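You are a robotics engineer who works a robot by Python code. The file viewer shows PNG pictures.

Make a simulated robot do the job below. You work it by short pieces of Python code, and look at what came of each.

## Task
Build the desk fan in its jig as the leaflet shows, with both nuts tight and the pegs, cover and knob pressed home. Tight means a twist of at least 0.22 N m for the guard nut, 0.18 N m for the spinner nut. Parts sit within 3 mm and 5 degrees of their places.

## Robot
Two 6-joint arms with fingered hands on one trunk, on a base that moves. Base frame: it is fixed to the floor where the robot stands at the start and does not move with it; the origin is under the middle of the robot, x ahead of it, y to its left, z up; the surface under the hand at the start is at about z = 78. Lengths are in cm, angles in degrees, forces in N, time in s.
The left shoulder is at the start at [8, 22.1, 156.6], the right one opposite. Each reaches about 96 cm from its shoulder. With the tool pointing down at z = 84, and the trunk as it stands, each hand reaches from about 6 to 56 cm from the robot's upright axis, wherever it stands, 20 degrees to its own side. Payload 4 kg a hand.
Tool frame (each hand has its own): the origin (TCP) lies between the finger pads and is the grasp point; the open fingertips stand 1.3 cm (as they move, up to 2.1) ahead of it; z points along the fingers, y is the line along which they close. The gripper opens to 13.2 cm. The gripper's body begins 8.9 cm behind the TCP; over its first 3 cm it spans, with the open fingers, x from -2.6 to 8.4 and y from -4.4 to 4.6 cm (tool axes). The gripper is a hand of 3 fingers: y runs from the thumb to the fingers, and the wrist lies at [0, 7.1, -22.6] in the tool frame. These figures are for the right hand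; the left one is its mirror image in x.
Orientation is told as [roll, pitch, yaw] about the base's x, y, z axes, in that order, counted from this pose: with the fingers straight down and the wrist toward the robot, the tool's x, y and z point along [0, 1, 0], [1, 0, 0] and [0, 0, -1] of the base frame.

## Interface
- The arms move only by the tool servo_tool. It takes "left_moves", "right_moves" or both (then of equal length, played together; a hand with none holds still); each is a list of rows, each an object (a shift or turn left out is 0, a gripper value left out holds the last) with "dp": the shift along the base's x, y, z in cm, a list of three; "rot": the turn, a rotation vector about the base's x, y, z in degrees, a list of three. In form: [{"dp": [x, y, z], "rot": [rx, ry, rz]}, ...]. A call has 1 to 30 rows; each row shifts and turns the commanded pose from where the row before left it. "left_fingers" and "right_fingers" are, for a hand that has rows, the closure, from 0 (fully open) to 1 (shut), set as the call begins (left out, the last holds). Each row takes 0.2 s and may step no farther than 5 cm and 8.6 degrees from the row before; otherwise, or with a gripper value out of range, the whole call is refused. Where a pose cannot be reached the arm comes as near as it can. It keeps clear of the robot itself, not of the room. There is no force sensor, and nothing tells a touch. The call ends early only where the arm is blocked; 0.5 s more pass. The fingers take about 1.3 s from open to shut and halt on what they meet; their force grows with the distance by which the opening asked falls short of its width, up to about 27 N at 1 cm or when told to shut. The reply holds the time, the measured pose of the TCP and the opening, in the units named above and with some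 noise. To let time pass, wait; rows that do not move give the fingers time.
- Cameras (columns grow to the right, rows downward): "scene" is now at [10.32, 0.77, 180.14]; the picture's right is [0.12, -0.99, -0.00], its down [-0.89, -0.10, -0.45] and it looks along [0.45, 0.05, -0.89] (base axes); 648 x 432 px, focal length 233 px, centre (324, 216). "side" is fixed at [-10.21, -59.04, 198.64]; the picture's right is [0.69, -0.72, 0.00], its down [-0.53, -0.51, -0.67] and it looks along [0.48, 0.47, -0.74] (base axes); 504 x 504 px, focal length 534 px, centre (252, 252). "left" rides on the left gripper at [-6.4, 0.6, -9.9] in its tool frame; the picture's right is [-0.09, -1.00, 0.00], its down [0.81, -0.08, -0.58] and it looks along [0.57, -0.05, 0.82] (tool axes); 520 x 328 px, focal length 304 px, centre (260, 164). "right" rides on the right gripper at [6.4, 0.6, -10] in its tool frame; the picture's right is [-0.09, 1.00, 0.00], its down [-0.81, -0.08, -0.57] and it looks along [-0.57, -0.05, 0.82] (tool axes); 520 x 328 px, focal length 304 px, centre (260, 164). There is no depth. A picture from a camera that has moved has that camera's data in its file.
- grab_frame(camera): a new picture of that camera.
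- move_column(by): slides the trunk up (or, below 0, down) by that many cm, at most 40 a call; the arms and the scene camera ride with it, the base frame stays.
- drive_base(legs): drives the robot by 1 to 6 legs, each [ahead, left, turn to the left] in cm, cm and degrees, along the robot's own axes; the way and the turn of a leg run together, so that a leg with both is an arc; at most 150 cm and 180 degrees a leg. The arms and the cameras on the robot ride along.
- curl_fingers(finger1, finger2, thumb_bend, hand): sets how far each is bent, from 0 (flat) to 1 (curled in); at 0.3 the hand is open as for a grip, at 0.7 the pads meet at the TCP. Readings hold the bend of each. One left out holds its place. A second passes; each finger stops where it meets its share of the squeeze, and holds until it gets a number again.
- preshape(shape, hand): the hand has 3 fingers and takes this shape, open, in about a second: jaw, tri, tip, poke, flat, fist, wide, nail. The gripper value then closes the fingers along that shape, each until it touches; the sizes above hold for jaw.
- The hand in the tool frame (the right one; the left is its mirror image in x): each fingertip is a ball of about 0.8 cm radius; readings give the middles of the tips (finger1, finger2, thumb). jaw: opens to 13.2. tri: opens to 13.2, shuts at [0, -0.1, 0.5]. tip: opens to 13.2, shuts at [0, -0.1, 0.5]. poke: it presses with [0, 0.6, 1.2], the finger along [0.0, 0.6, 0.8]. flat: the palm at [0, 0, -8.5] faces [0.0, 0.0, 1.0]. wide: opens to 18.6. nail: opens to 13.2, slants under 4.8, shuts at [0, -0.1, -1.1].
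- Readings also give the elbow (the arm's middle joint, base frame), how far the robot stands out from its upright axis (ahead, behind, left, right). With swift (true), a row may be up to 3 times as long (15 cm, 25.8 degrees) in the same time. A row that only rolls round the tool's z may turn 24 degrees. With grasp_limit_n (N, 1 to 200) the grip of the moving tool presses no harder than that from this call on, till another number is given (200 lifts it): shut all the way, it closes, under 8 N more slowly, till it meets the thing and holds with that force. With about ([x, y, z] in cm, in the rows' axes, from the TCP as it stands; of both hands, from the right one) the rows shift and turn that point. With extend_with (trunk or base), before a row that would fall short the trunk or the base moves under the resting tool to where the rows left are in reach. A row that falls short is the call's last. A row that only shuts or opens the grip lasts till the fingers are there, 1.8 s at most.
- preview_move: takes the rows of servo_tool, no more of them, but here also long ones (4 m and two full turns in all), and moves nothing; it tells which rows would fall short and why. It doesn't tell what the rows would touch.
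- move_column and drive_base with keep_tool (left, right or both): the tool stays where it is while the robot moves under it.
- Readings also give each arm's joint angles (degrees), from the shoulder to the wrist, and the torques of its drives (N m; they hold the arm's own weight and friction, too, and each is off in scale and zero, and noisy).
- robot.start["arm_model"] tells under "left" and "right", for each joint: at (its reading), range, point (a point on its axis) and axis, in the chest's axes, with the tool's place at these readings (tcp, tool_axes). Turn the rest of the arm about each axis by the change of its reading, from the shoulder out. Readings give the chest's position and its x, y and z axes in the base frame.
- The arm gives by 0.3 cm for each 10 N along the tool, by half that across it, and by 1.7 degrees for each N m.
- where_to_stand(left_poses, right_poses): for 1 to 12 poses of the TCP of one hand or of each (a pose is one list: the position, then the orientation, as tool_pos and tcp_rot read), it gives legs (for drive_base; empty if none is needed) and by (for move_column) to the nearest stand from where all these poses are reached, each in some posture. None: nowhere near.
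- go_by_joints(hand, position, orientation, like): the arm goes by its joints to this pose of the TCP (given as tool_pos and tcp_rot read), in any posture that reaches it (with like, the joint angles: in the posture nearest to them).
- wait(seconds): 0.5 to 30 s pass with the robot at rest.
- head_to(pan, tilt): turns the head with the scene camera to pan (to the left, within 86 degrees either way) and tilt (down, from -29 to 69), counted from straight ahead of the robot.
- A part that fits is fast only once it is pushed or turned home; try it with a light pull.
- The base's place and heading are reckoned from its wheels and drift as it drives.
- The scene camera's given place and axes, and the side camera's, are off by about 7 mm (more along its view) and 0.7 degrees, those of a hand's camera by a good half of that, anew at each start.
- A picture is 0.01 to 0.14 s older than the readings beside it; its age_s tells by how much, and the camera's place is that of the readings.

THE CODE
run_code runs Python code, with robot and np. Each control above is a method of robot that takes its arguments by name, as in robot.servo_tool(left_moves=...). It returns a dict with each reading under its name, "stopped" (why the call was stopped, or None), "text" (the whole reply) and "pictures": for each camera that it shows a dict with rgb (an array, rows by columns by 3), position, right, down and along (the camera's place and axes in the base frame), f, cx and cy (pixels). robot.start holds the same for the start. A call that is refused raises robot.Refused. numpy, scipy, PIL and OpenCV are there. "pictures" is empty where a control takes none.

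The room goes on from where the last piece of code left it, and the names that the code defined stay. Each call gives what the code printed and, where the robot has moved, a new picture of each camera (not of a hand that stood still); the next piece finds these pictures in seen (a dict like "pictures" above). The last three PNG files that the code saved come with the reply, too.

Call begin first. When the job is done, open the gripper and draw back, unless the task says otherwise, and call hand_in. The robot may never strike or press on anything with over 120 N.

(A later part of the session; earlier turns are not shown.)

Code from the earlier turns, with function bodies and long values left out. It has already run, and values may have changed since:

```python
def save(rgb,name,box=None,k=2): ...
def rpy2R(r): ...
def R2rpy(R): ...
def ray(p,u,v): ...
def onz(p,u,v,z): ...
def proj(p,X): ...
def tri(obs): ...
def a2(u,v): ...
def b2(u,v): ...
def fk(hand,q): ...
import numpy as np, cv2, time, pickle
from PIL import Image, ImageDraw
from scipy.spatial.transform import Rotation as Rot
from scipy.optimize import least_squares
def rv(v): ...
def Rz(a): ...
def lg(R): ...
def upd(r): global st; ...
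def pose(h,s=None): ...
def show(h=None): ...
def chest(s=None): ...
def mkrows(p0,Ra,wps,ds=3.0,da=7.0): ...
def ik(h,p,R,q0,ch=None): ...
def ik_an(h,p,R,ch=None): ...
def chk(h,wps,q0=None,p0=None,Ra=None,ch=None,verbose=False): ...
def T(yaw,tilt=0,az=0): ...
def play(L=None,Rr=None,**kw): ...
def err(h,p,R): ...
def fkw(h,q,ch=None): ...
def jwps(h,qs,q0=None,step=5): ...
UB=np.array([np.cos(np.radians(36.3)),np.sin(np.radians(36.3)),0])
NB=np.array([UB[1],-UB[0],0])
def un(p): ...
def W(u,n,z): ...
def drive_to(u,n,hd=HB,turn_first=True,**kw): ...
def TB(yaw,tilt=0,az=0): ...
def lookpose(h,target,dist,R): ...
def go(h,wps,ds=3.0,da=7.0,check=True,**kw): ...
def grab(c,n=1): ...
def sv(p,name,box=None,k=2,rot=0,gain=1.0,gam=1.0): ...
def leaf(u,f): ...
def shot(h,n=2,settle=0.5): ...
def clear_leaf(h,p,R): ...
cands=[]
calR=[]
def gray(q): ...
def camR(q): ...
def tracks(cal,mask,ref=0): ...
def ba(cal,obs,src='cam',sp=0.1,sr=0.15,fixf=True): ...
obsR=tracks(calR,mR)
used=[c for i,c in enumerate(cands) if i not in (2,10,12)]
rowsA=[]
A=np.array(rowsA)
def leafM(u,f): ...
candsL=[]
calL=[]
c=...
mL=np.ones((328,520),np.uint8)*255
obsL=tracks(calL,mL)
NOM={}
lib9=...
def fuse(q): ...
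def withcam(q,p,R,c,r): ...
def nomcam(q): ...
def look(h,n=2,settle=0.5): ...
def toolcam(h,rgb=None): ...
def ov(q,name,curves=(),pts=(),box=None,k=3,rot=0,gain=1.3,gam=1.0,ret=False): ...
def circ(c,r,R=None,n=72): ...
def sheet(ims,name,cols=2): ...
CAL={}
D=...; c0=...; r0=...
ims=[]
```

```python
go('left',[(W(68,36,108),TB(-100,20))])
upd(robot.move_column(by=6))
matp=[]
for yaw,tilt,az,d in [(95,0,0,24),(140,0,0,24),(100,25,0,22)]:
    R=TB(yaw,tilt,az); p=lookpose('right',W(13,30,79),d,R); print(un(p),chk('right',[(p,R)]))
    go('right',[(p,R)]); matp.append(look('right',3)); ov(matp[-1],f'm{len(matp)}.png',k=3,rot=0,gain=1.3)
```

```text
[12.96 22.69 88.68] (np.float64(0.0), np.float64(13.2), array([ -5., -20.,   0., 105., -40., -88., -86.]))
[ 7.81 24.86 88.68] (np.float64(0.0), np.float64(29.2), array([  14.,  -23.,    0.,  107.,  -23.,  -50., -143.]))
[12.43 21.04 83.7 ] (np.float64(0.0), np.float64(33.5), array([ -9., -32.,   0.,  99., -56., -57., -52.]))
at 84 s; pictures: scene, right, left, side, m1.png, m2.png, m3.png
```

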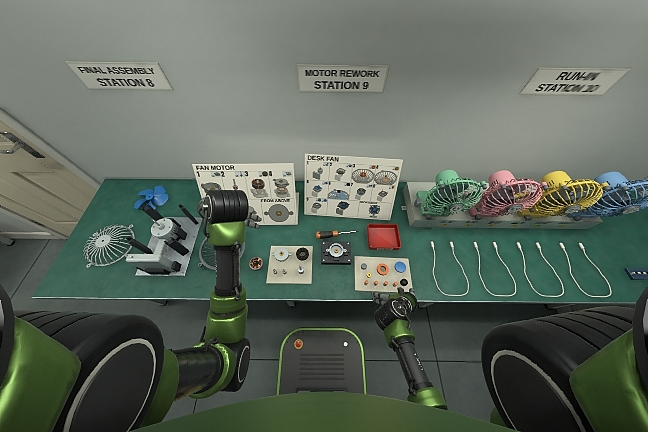

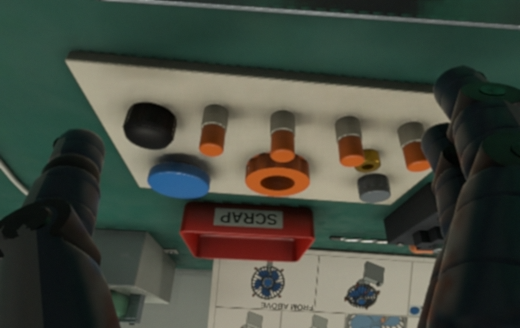

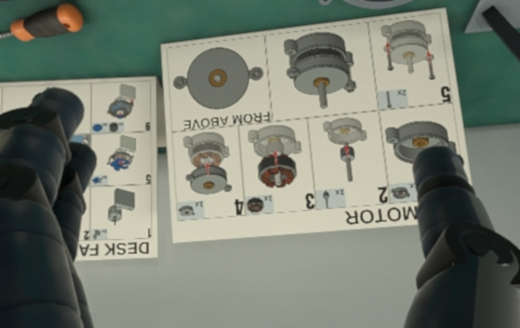

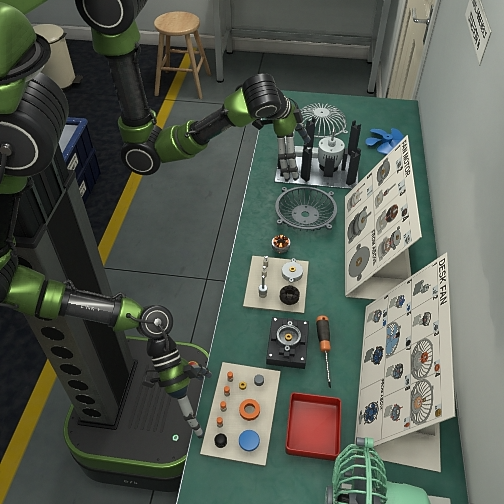

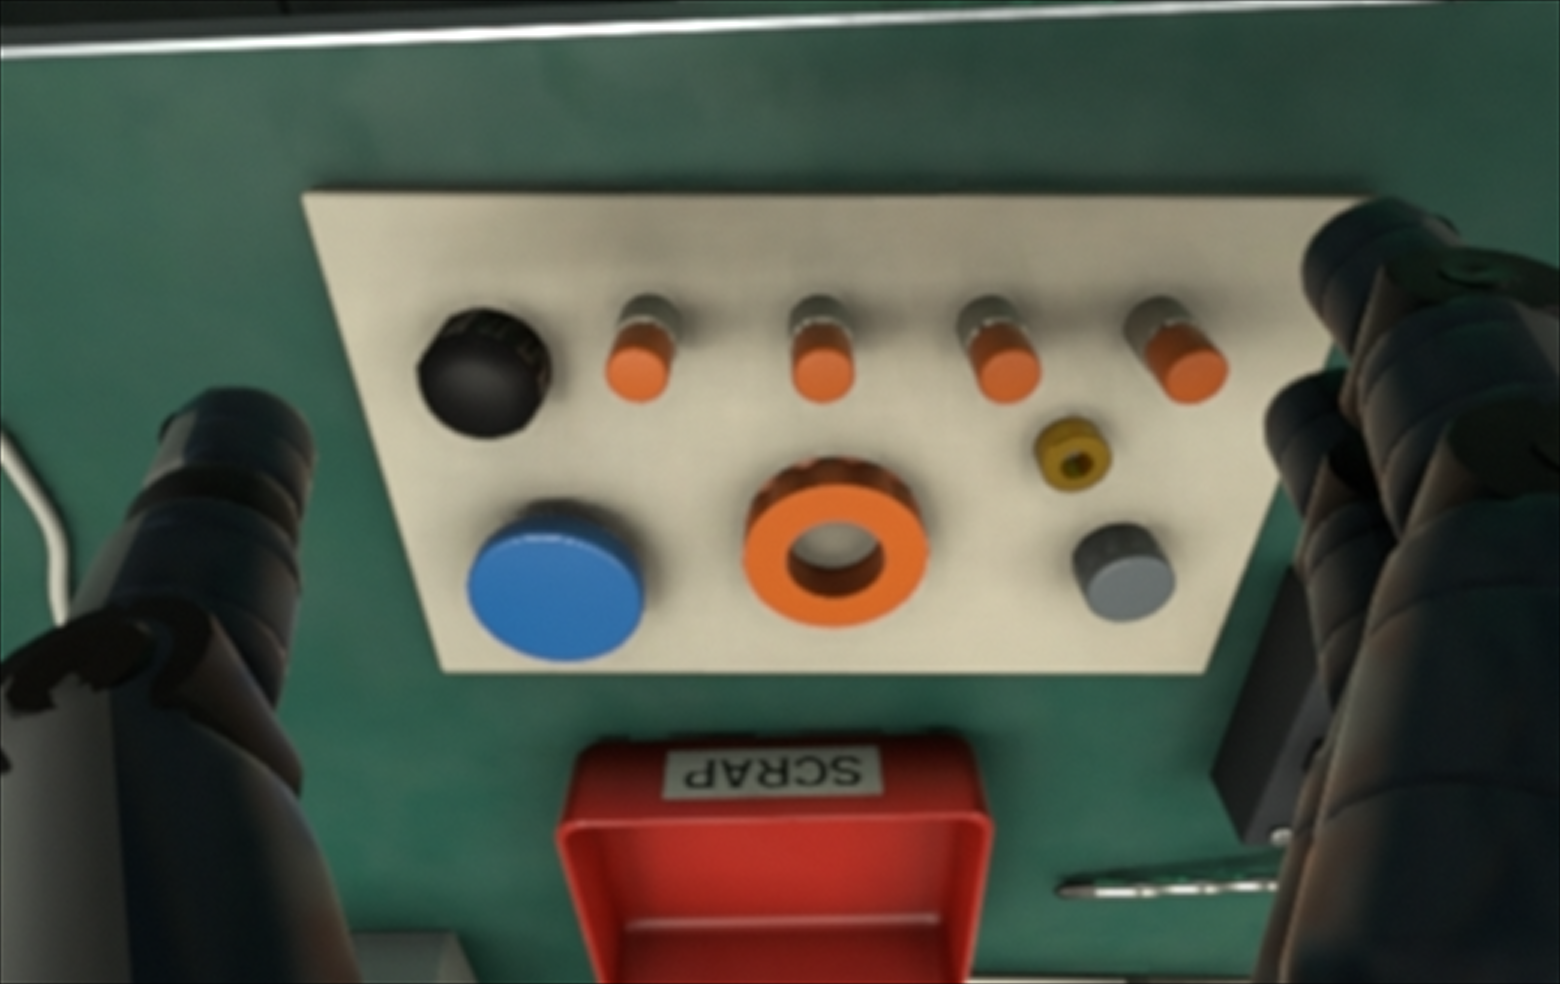

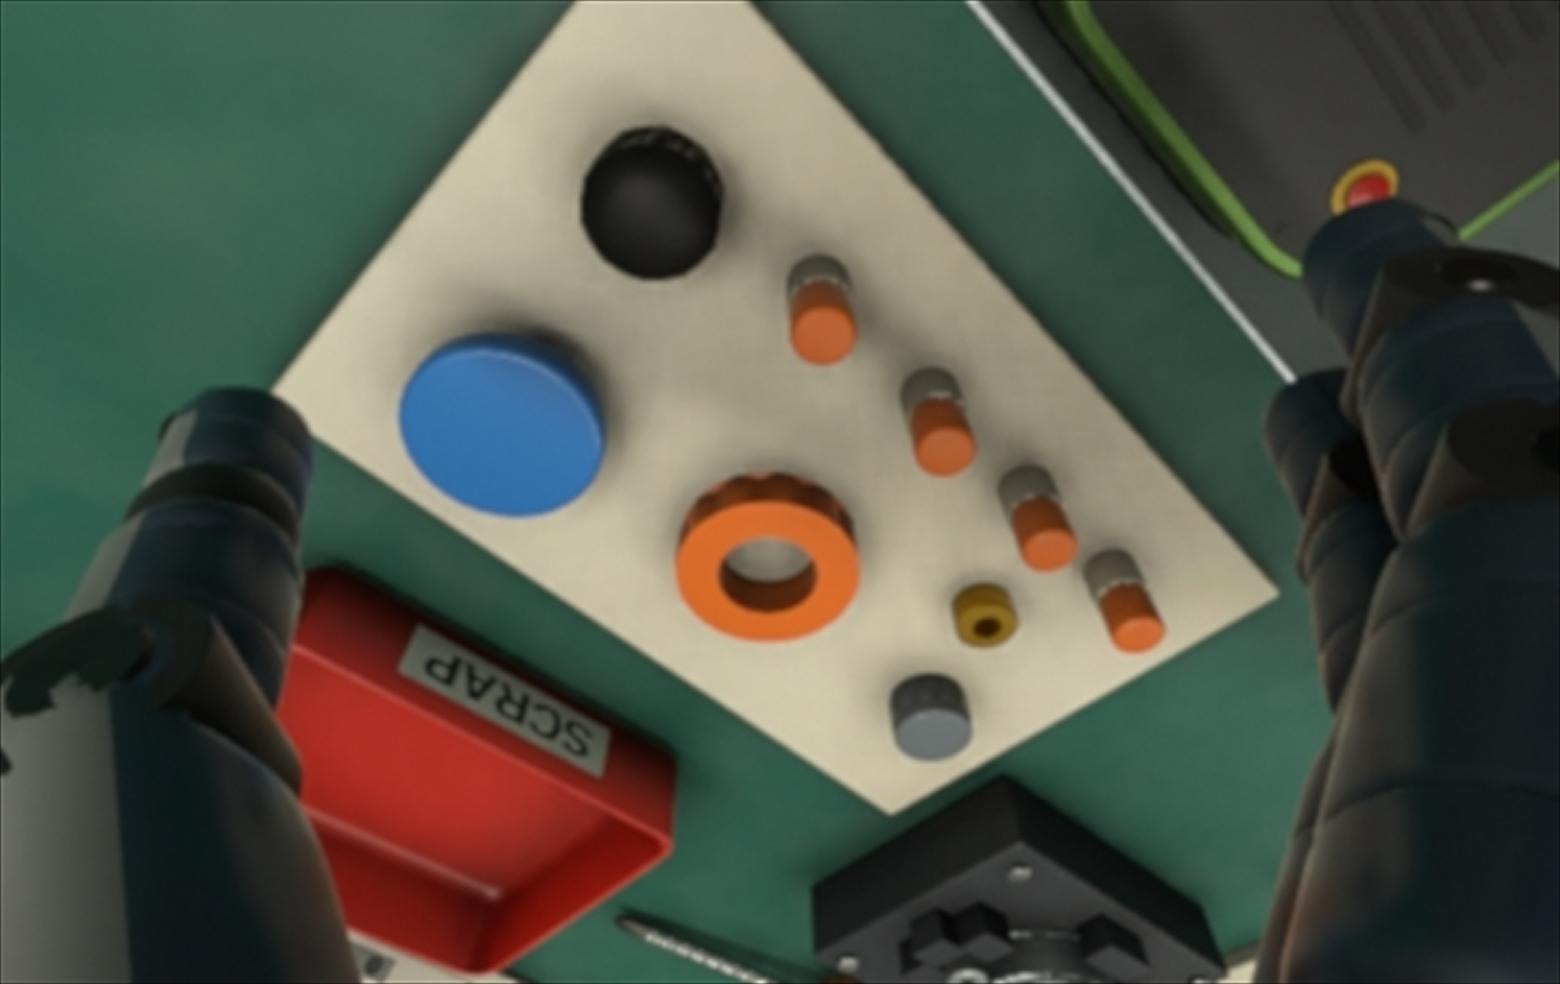

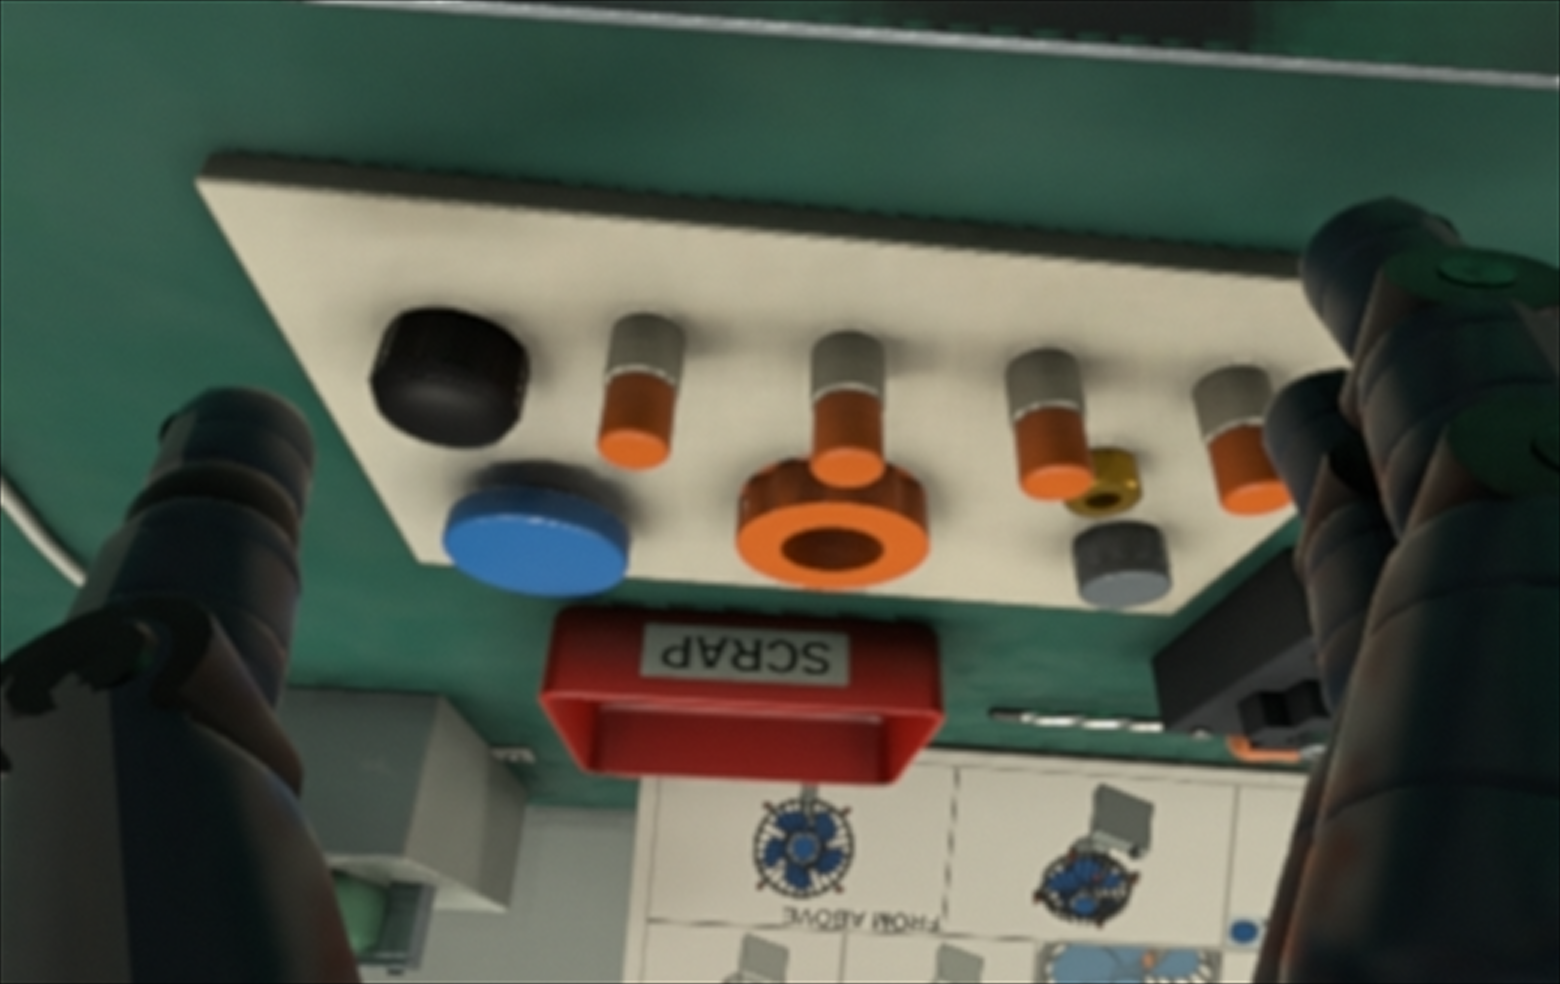

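```python
lib10=r'''
from scipy.ndimage import map_coordinates
def prep(q,sig=0.6):
    if 'sm' not in q: q['sm']=cv2.GaussianBlur(np.asarray(q['rgb']).astype(np.float32),(0,0),sig)
    return q['sm']
def samp(im,uv):
    return np.stack([map_coordinates(im[...,c],[uv[...,1]-0.5,uv[...,0]-0.5],order=1,mode='nearest') for c in range(3)],-1)
def edgefit(qs,model,x0,rng=(4,2.5,1.5,1.5),prior=None,thr=3.0,masks=None,verbose=True,fs=0.3):
    """model(x,q,i)-> (P,Tn): 3D points and tangents of visible edges"""
    x=np.array(x0,float); x0=x.copy()
    for r in rng:
        data=[]
        for i,q in enumerate(qs):
            P_,Tn=model(x,q,i)
            if len(P_)==0: continue
            uv=proj(q,P_); t=proj(q,P_+Tn*0.01)-uv; t/=np.linalg.norm(t,axis=1,keepdims=True)+1e-12; nr=np.stack([-t[:,1],t[:,0]],1)
            s=np.arange(-r-0.5,r+0.51,0.25)
            im=prep(q); V=np.mean([samp(im,uv[:,None]+nr[:,None]*s[None,:,None]+t[:,None]*o) for o in(-1,0,1)],0)
            G=np.linalg.norm(V[:,4:]-V[:,:-4],axis=2); ss=s[2:-2]
            Gw=G*np.exp(-0.5*(ss/(r*1.2))**2)
            j=Gw.argmax(1); 
            # climb to the local max of the unweighted gradient
            ar=np.arange(len(j))
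            for _ in range(4):
                jl=np.clip(j-1,0,len(ss)-1);jr=np.clip(j+1,0,len(ss)-1)
                j=np.where(G[ar,jl]>np.maximum(G[ar,j],G[ar,jr]),jl,np.where(G[ar,jr]>G[ar,j],jr,j))
            ok=(j>0)&(j<len(ss)-1)&(G[ar,j]>thr)&(uv[:,0]>2)&(uv[:,0]<2*q['cx']-2)&(uv[:,1]>2)&(uv[:,1]<2*q['cy']-2)
            if masks is not None and masks[i] is not None: ok&=masks[i][np.clip(uv[:,1],0,327).astype(int),np.clip(uv[:,0],0,519).astype(int)]>0
            j=np.clip(j,1,len(ss)-2); a,b,c=G[ar,j-1],G[ar,j],G[ar,j+1]
            off=ss[j]+0.25*np.clip(0.5*(a-c)/(a-2*b+c-1e-9),-1,1)
            data.append((i,q,ok,uv+nr*off[:,None],nr,np.sqrt(np.clip(b/15,0,1))))
        def f(xx):
            e=[(((proj(q,model(xx,q,i)[0])-tg)*nr).sum(1)*w)[ok] for i,q,ok,tg,nr,w in data]
            if prior is not None: e.append((xx-x0)/np.asarray(prior)*0.3)
            return np.concatenate(e)
        s=least_squares(f,x,loss='cauchy',f_scale=fs*max(1,r/1.5),max_nfev=20); x=s.x
    if verbose: print('n',[int(d[2].sum()) for d in data],'mad',np.round(np.median(np.abs(s.fun)),2),end=' ')
    return x
def arc(c,r,q=None,part='all',R=None,n=48,a0=None,a1=None):
    """circle; part: all / near / far relative to the camera"""
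    R=np.eye(3) if R is None else R; c=np.asarray(c,float)
    if a0 is not None: t=np.radians(np.linspace(a0,a1,n))
    elif part=='all': t=np.linspace(0,2*np.pi,n,endpoint=False)
    else:
        d=R.T@(np.asarray(q['position'])-c); az=np.arctan2(d[1],d[0]); w=np.arccos(min(0.95,abs(r)/np.hypot(d[0],d[1])))
        t=az+np.linspace(-w,w,n//2)*0.9 if part=='near' else az+np.pi+np.linspace(-1,1,n//2)*(np.pi-w)*0.92
    return c+np.stack([r*np.cos(t),r*np.sin(t),0*t],1)@R.T, np.stack([-np.sin(t),np.cos(t),0*t],1)@R.T
def sides(c,r,h0,h1,q,R=None,n=8):
    R=np.eye(3) if R is None else R; c=np.asarray(c,float)
    d=R.T@(np.asarray(q['position'])-c); az=np.arctan2(d[1],d[0]); w=np.arccos(min(0.99,r/np.hypot(d[0],d[1])))
    P_=[np.stack([np.full(n,r*np.cos(a)),np.full(n,r*np.sin(a)),np.linspace(h0,h1,n)],1) for a in(az-w,az+w)]
    return c+np.vstack(P_)@R.T, np.tile(R[:,2],(2*n,1))
def seg(a,b,n=20,m=0.05):
    a=np.asarray(a,float);b=np.asarray(b,float); t=np.linspace(m,1-m,n)[:,None]
    return a+(b-a)*t, np.tile((b-a)/np.linalg.norm(b-a),(n,1))
def cat(*es): return np.vstack([e[0] for e in es]),np.vstack([e[1] for e in es])
def dots(q,P_,box=None,k=4,gain=1.3,gam=1.0,rot=0,pad=12,col=(255,0,0)):
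    uv=proj(q,P_)
    if box is None: box=(max(0,uv[:,0].min()-pad),max(0,uv[:,1].min()-pad),min(2*q['cx'],uv[:,0].max()+pad),min(2*q['cy'],uv[:,1].max()+pad))
    box=[int(v) for v in box]
    a=ov(q,'',box=box,k=k,gain=gain,gam=gam,ret=True)
    for p in (uv-box[:2])*k-0.5:
        if np.abs(p).max()<1e4: cv2.circle(a,(int(p[0]*16),int(p[1]*16)),16,col,-1,cv2.LINE_AA,4)
    return np.ascontiguousarray(np.rot90(a,rot))
'''
exec(lib10)
tops={'peg1':[(637,375),(824,335),(634,448)],'peg2':[(823,375),(945,452),(847,467)],'peg3':[(1008,375),(1049,549),(1056,482)],'peg4':[(1195,375),(1137,633),(1260,496)],
 'cover':[(556,596),(501,429),(535,556)],'gnut':[(835,555),(768,570),(833,545)],'spacer':[(1076,464),(987,626),(1103,498)],'knob':[(1129,587),(933,733),(1123,586)],'spin':[(480,385),(650,215),(447,400)],
 'c_nr':[(302,194),None,(195,181)],'c_fr':[(443,671),None,(419,561)],'c_fl':[(1203,673),(891,814),(1172,613)]}
PT={}
for k,v in tops.items():
    X,e=tri([(q,a[0]/3,a[1]/3) for q,a in zip(matp,v) if a]); PT[k]=X; print(k,un(X),e)
for k,r0_ in [('peg1',.6),('peg2',.6),('peg3',.6),('peg4',.6),('cover',2.4),('gnut',2.4),('spacer',.8),('knob',1.1)]:
    x=edgefit(matp,lambda x,q,i:arc(x[:3],x[3]),[*PT[k],r0_],rng=(3,2,1.5)); print(k,un(x),x[3]); PT[k]=x[:3]
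```

```text
peg1 [ 9.9  25.84 81.62] [[-0.2, -0.6], [-0.2, 0.8], [-0.2, -0.1]]
peg2 [13.88 25.9  81.67] [[-0.2, -0.1], [0.1, 0.4], [-0.1, -0.2]]
peg3 [17.86 25.95 81.65] [[0.2, -0.3], [0.1, 0.4], [-0.6, -0.2]]
peg4 [21.91 26.05 81.58] [[0.2, -0.2], [0.2, 0.5], [-0.8, -0.4]]
cover [ 6.72 33.2  80.46] [[-1.0, 0.1], [0.8, 1.7], [-0.4, -1.1]]
gnut [14.35 32.09 80.18] [[-0.1, -0.0], [0.4, 0.8], [-0.6, -0.6]]
spacer [20.39 29.44 79.88] [[0.1, -0.5], [-0.1, 0.4], [-0.3, -0.0]]
knob [22.34 33.16 80.36] [[-0.0, -0.3], [-0.0, 0.3], [-0.1, -0.0]]
spin [ 5.93 26.87 80.14] [[-0.2, 0.0], [0.1, 0.4], [-0.1, -0.3]]
c_nr [ 2.54 22.75 78.93] [[-0.2, -0.0], [0.3, 0.0]]
c_fr [ 2.28 37.62 78.94] [[-0.0, 0.0], [0.0, -0.0]]
c_fl [26.16 38.08 78.89] [[0.2, -0.4], [0.0, 0.5], [-0.5, -0.1]]
n [46, 47, 45] mad 0.25 Traceback (most recent call last):
  File "code26", line 75, in <module>
    x=edgefit(matp,lambda x,q,i:arc(x[:3],x[3]),[*PT[k],r0_],rng=(3,2,1.5)); print(k,un(x),x[3]); PT[k]=x[:3]
                                                                                     ~~^^^
ValueError: matmul: Input operand 1 has a mismatch in its core dimension 0, with gufunc signature (n?,k),(k,m?)->(n?,m?) (size 3 is different from 4)
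at 84 s; pictures: none, as the robot has not moved
```

```python
def un(p): p=np.asarray(p,float)[:3]; return np.array([p@UB,p@NB,p[2]])
allP=[]
for k,r0_ in [('peg1',.6),('peg2',.6),('peg3',.6),('peg4',.6),('cover',2.4),('gnut',2.4),('spacer',.8),('knob',1.1)]:
    x=edgefit(matp,lambda x,q,i:arc(x[:3],x[3]),[*PT[k],r0_],rng=(3,2,1.5)); print(k,un(x),round(x[3],3)); PT[k]=x[:3]; allP.append(arc(x[:3],x[3],n=24)[0])
for k,r0_ in [('gnut',1.2),('spacer',.35)]:
    x=edgefit(matp,lambda x,q,i:arc(x[:3],x[3]),[*PT[k],r0_],rng=(3,2,1.5)); print(k,'hole',un(x),round(x[3],3)); allP.append(arc(x[:3],x[3],n=24)[0])
sheet([dots(q,np.vstack(allP),k=4,box=(110,70,440,250)) for q in matp],'m.png',1)
```

```text
n [46, 47, 45] mad 0.25 peg1 [ 9.9  25.86 81.66] 0.653
n [47, 46, 47] mad 0.3 peg2 [13.9  25.91 81.7 ] 0.668
n [46, 47, 46] mad 0.35 peg3 [17.91 26.01 81.66] 0.66
n [45, 44, 43] mad 0.28 peg4 [21.91 26.1  81.65] 0.645
n [46, 47, 42] mad 0.24 cover [ 6.77 33.3  80.51] 2.329
n [48, 47, 43] mad 0.21 gnut [14.36 32.15 80.32] 2.436
n [42, 45, 38] mad 0.29 spacer [20.42 29.48 79.84] 0.885
n [46, 44, 39] mad 0.29 knob [22.37 33.21 80.45] 1.184
n [48, 48, 48] mad 0.19 gnut hole [14.37 32.15 80.35] 1.287
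n [48, 48, 47] mad 0.21 spacer hole [20.41 29.48 79.93] 0.378
at 84 s; pictures: none, as the robot has not moved
```

View /workdir/runs/start0/m.png

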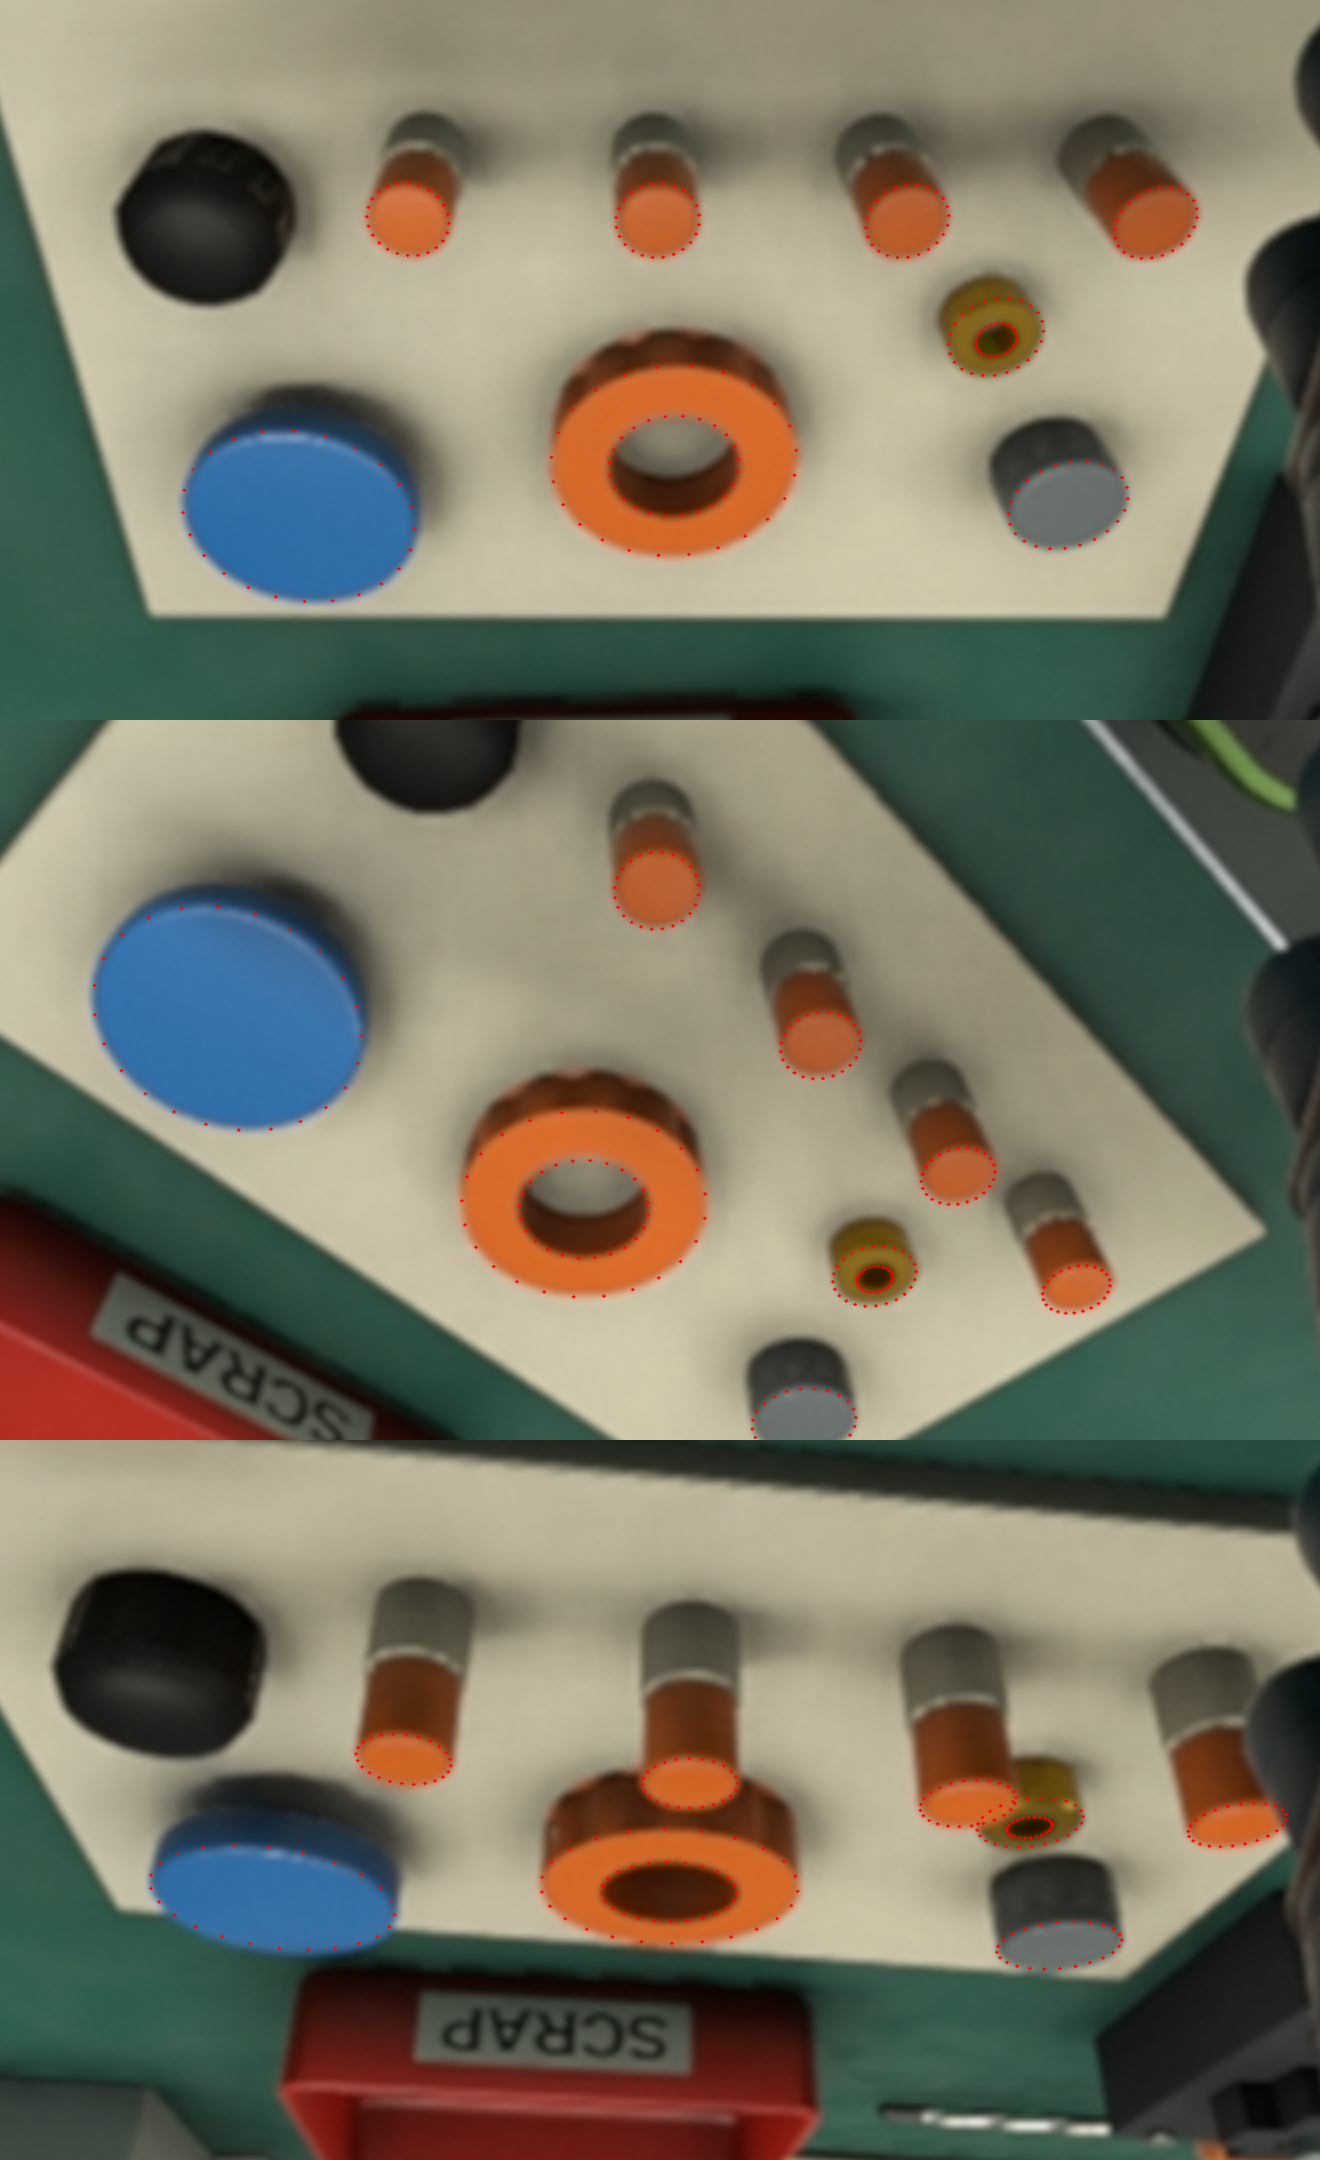

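```python
import os
_n=[0]
def nm(t='p'):
    _n[0]+=1; return f'{t}{_n[0]:03d}.png'
p,R=pose('right')
go('right',[(p+[0,0,8],R),(W(16,30,112),TB(105,25))])
go('left',[(W(64,30,112),TB(-105,25))])
r=drive_to(108,-8)
show()
```

```text
base u,n [108.92  -9.03] -52.6
left pos [126.42, 54.31, 111.96] rot [24.3, 6.1, -157.6] open 13.18 q [-11.8, -20.5, 0.0, 140.5, -43.9, -90.1, -98.0] tq [0.83, 1.83, 1.44, 9.61, -0.57, 0.55, 0.17]
right pos [87.78, 25.44, 111.89] rot [-24.1, 5.8, 49.7] open 13.16 q [-13.1, -20.9, 0.0, 140.7, -45.8, -93.1, -95.1] tq [-0.24, 2.28, -0.22, 8.04, -0.46, 0.32, 0.17]
t 93.1 base [82.44, 71.76, -52.6] chest [82.35, 71.98, 154.44]
at 93 s; pictures: scene, right, left, side
```

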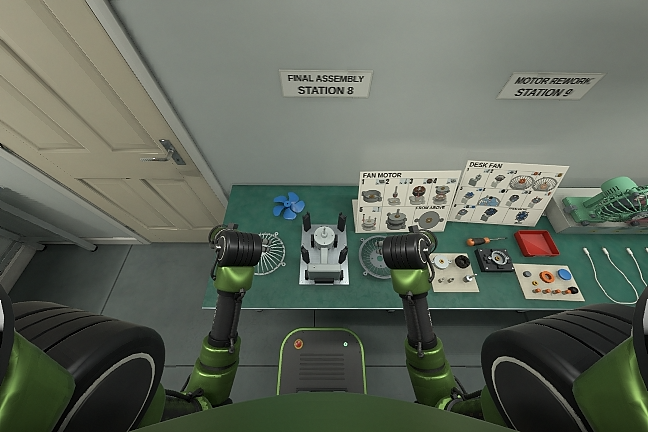

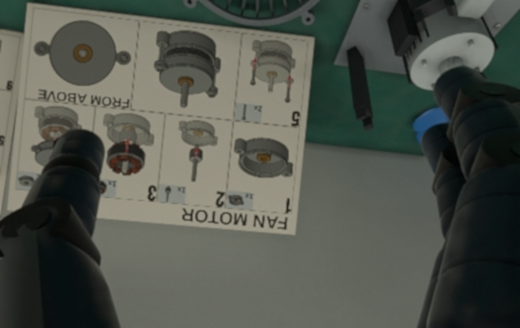

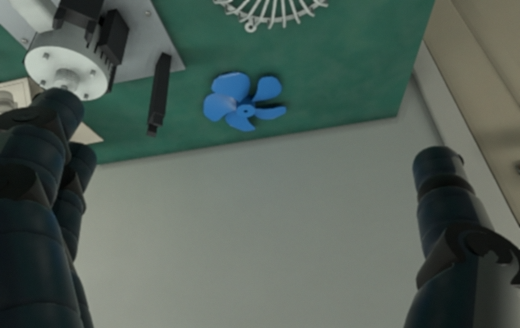

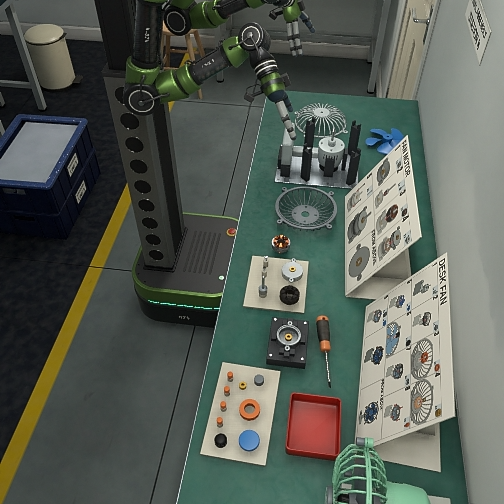

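```python
X,e=tri([(seen['right'],450,64),(seen['left'],67,77),(seen['scene'],323,237)]);print(un(X),e)
upd(robot.move_column(by=3))
jp=[]
for yaw,tilt,az,d in [(120,5,0,26),(165,0,0,25),(90,25,0,28)]:
    R=TB(yaw,tilt,az); p=lookpose('right',X+[0,0,0],d,R); print(un(p),chk('right',[(p,R)]))
    if chk('right',[(p,R)])[0]>0.05: continue
    go('right',[(p,R)]); jp.append(look('right',3)); ov(jp[-1],nm(),k=3,rot=0,gain=1.3)
```

```text
[109.84  43.54  88.35] [[6.4, 1.1], [-1.1, -8.9], [1.9, -2.4]]
[106.24  34.94  98.96] (np.float64(0.0), np.float64(10.8), array([-38.,   2.,   0.,  96., -43., -99., -86.]))
[102.43  40.88  98.85] (np.float64(0.0), np.float64(19.7), array([ -25.,    1.,    0.,   98.,  -27.,  -69., -136.]))
[110.64  29.39  96.06] (np.float64(0.0), np.float64(3.5), array([ -54.,   -1.,    0.,   93.,  -42., -111.,  -34.]))
at 103 s; pictures: scene, right, left, side, p001.png, p002.png, p003.png
```

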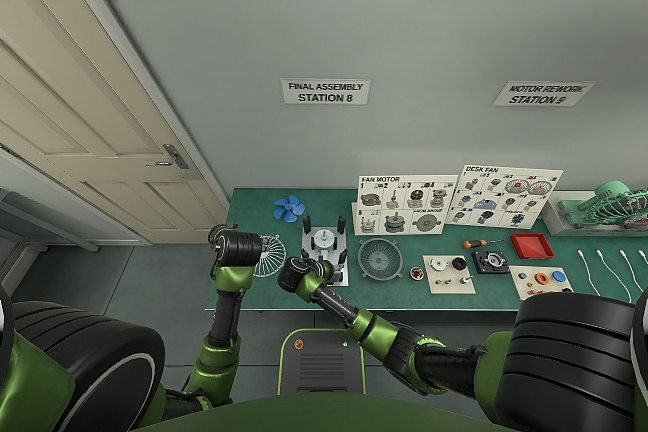

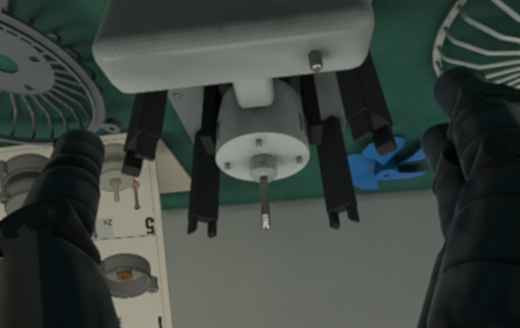

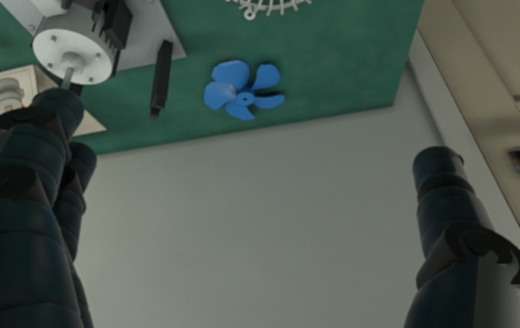

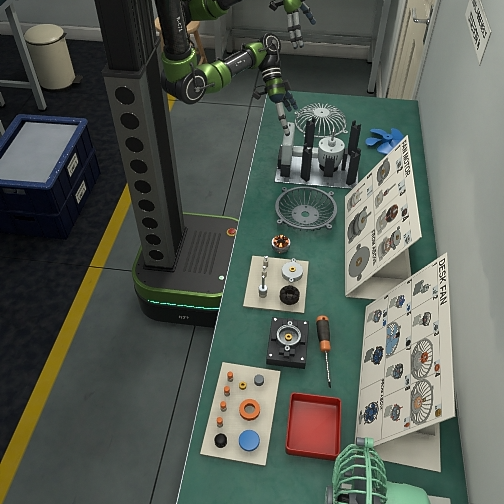

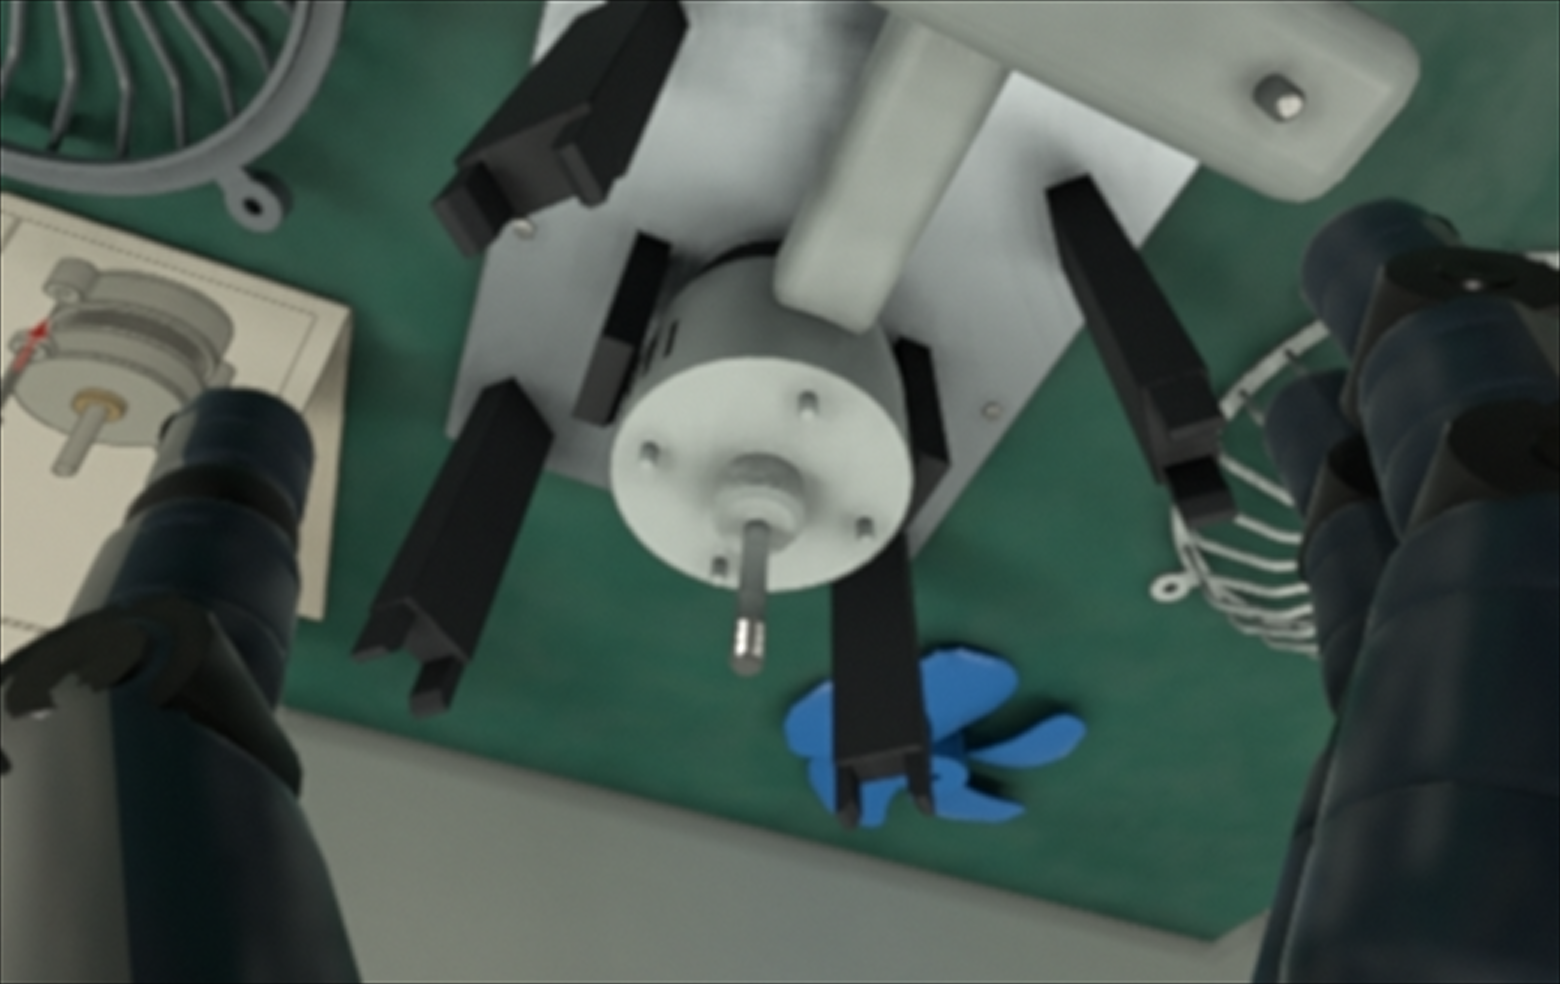

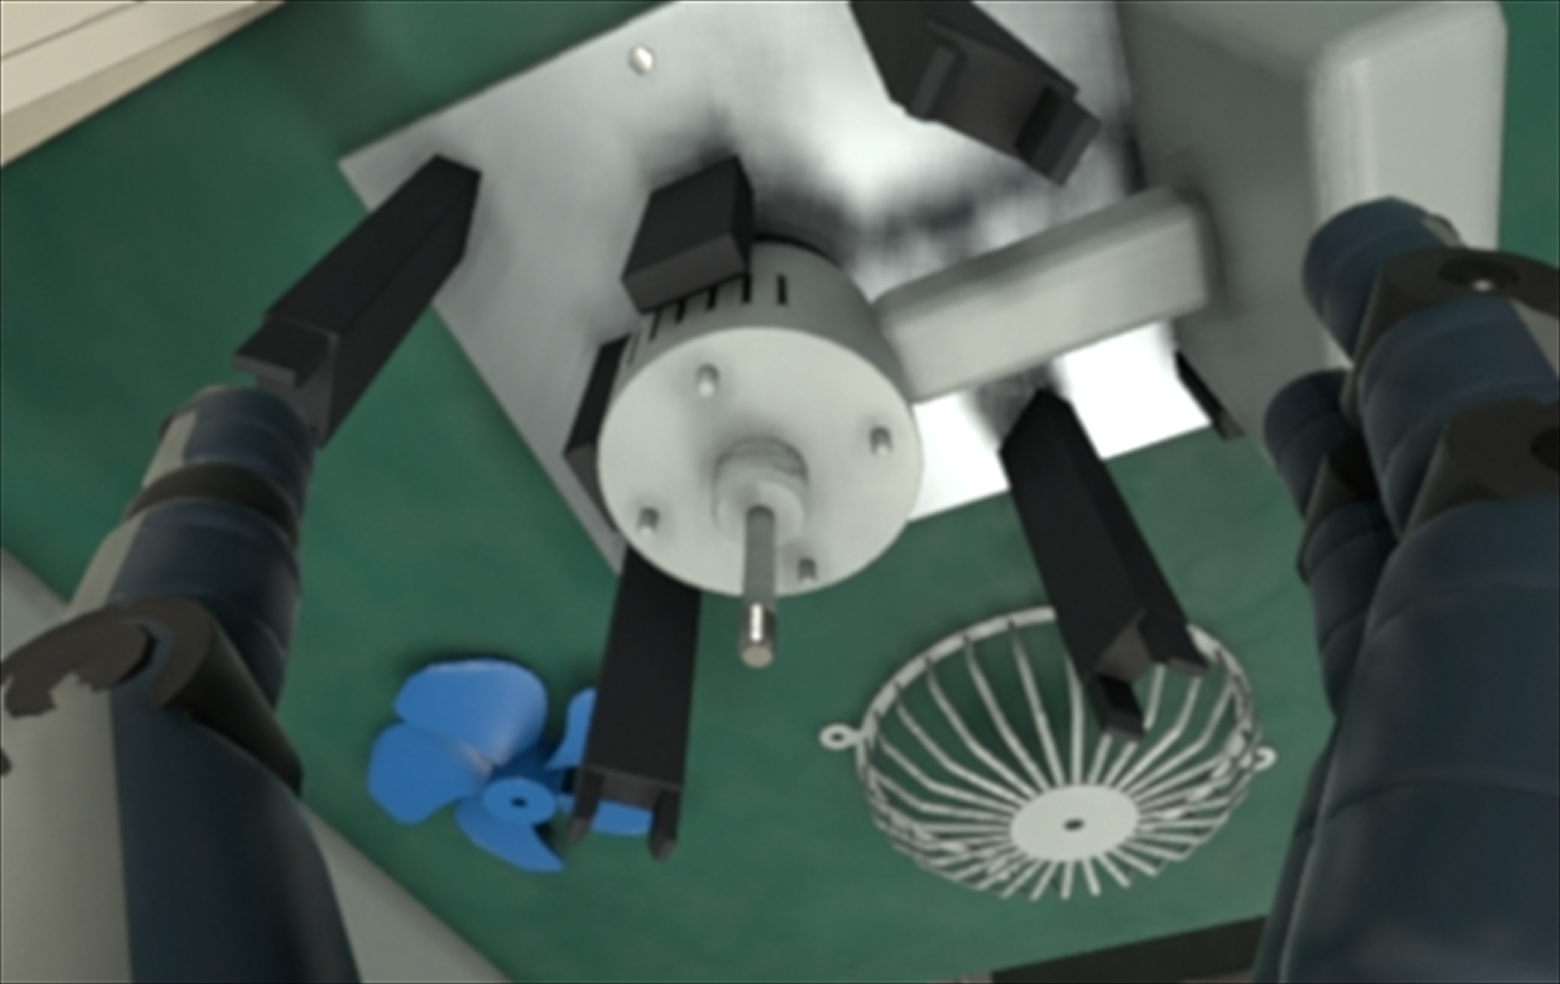

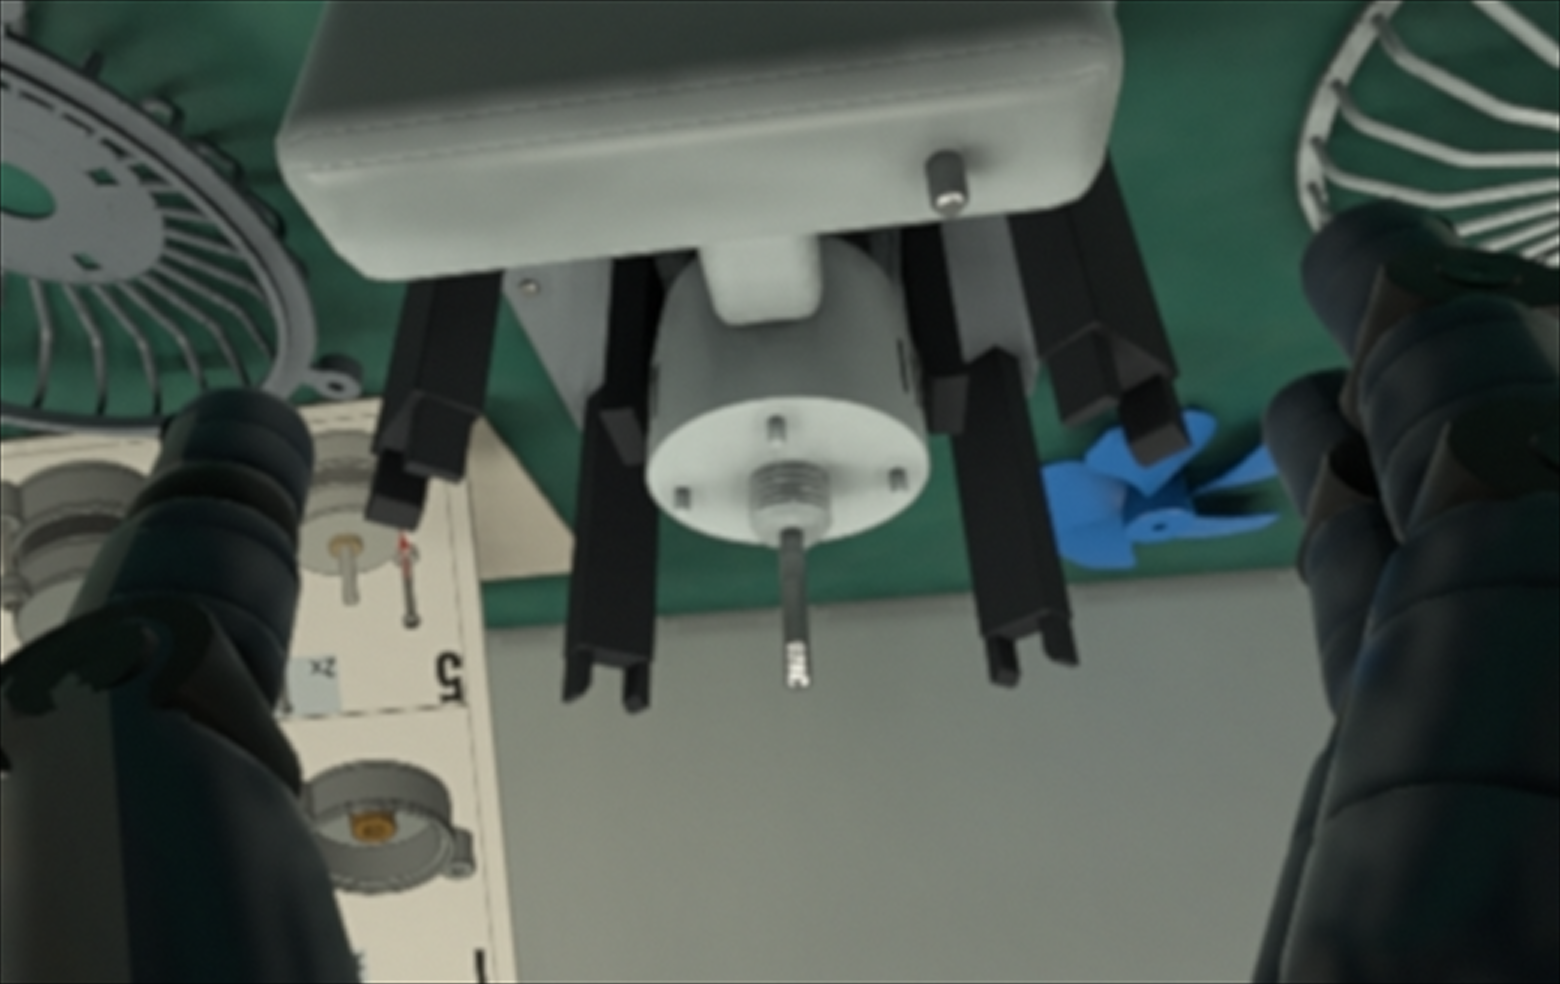

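```python
p,R=pose('right'); go('right',[(p+[0,0,6],R)])
feat={'shaft_top':[(746,660),(758,651),(798,682)],'boss_top':[(758,520),(760,511),(791,524)],
 'pin_near':[(807,409),(880,447),(776,437)],'pin_right':[(650,461),(707,385),(683,505)],'pin_left':[(864,535),(807,579),(899,487)],'pin_far':[(719,574),(647,528),None],
 'knobstem':[(1289,103),None,(951,202)],'screwR':[(523,228),(641,59),(529,286)],'plate_fr':[(447,433),(339,162),None]}
JF={}
for k,v in feat.items():
    X,e=tri([(q,a[0]/3,a[1]/3) for q,a in zip(jp,v) if a]); JF[k]=X; print(k,un(X),e)
c=JF['boss_top']
x=edgefit(jp,lambda x,q,i:arc(x[:3],x[3]),[c[0],c[1],c[2]-1.6,4.2],rng=(6,4,3,2,1.5)); print('face',un(x),x[3]); face=x
xb=edgefit(jp,lambda x,q,i:cat(arc(x[:3],x[3]),sides(x[:3],x[3],-1.2,-0.1,q)),[*c,1.15],rng=(3,2,1.5),thr=2); print('boss',un(xb),xb[3])
xs=edgefit(jp,lambda x,q,i:cat(arc(x[:3],x[3],q,'far',n=20),sides(x[:3],x[3],-4.5,-0.2,q,n=20)),[*JF['shaft_top'],0.33],rng=(3,2,1.5),thr=2); print('shaft',un(xs),xs[3])
sheet([dots(q,np.vstack([arc(face[:3],face[3])[0],arc(xb[:3],xb[3],n=24)[0],arc(xs[:3],xs[3],n=12)[0]]),k=6,box=(195,100,320,240)) for q in jp],nm(),3)
```

```text
Traceback (most recent call last):
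  File "code30", line 2, in <module>
    p,R=pose('right'); go('right',[(p+[0,0,6],R)])
                       ~~^^^^^^^^^^^^^^^^^^^^^^^^^
RuntimeError: unreachable (np.float64(1.1), np.float64(0.0), array([ -53.,   -3.,    0.,  105.,  -45., -115.,  -43.]))
at 103 s; pictures: none, as the robot has not moved
```

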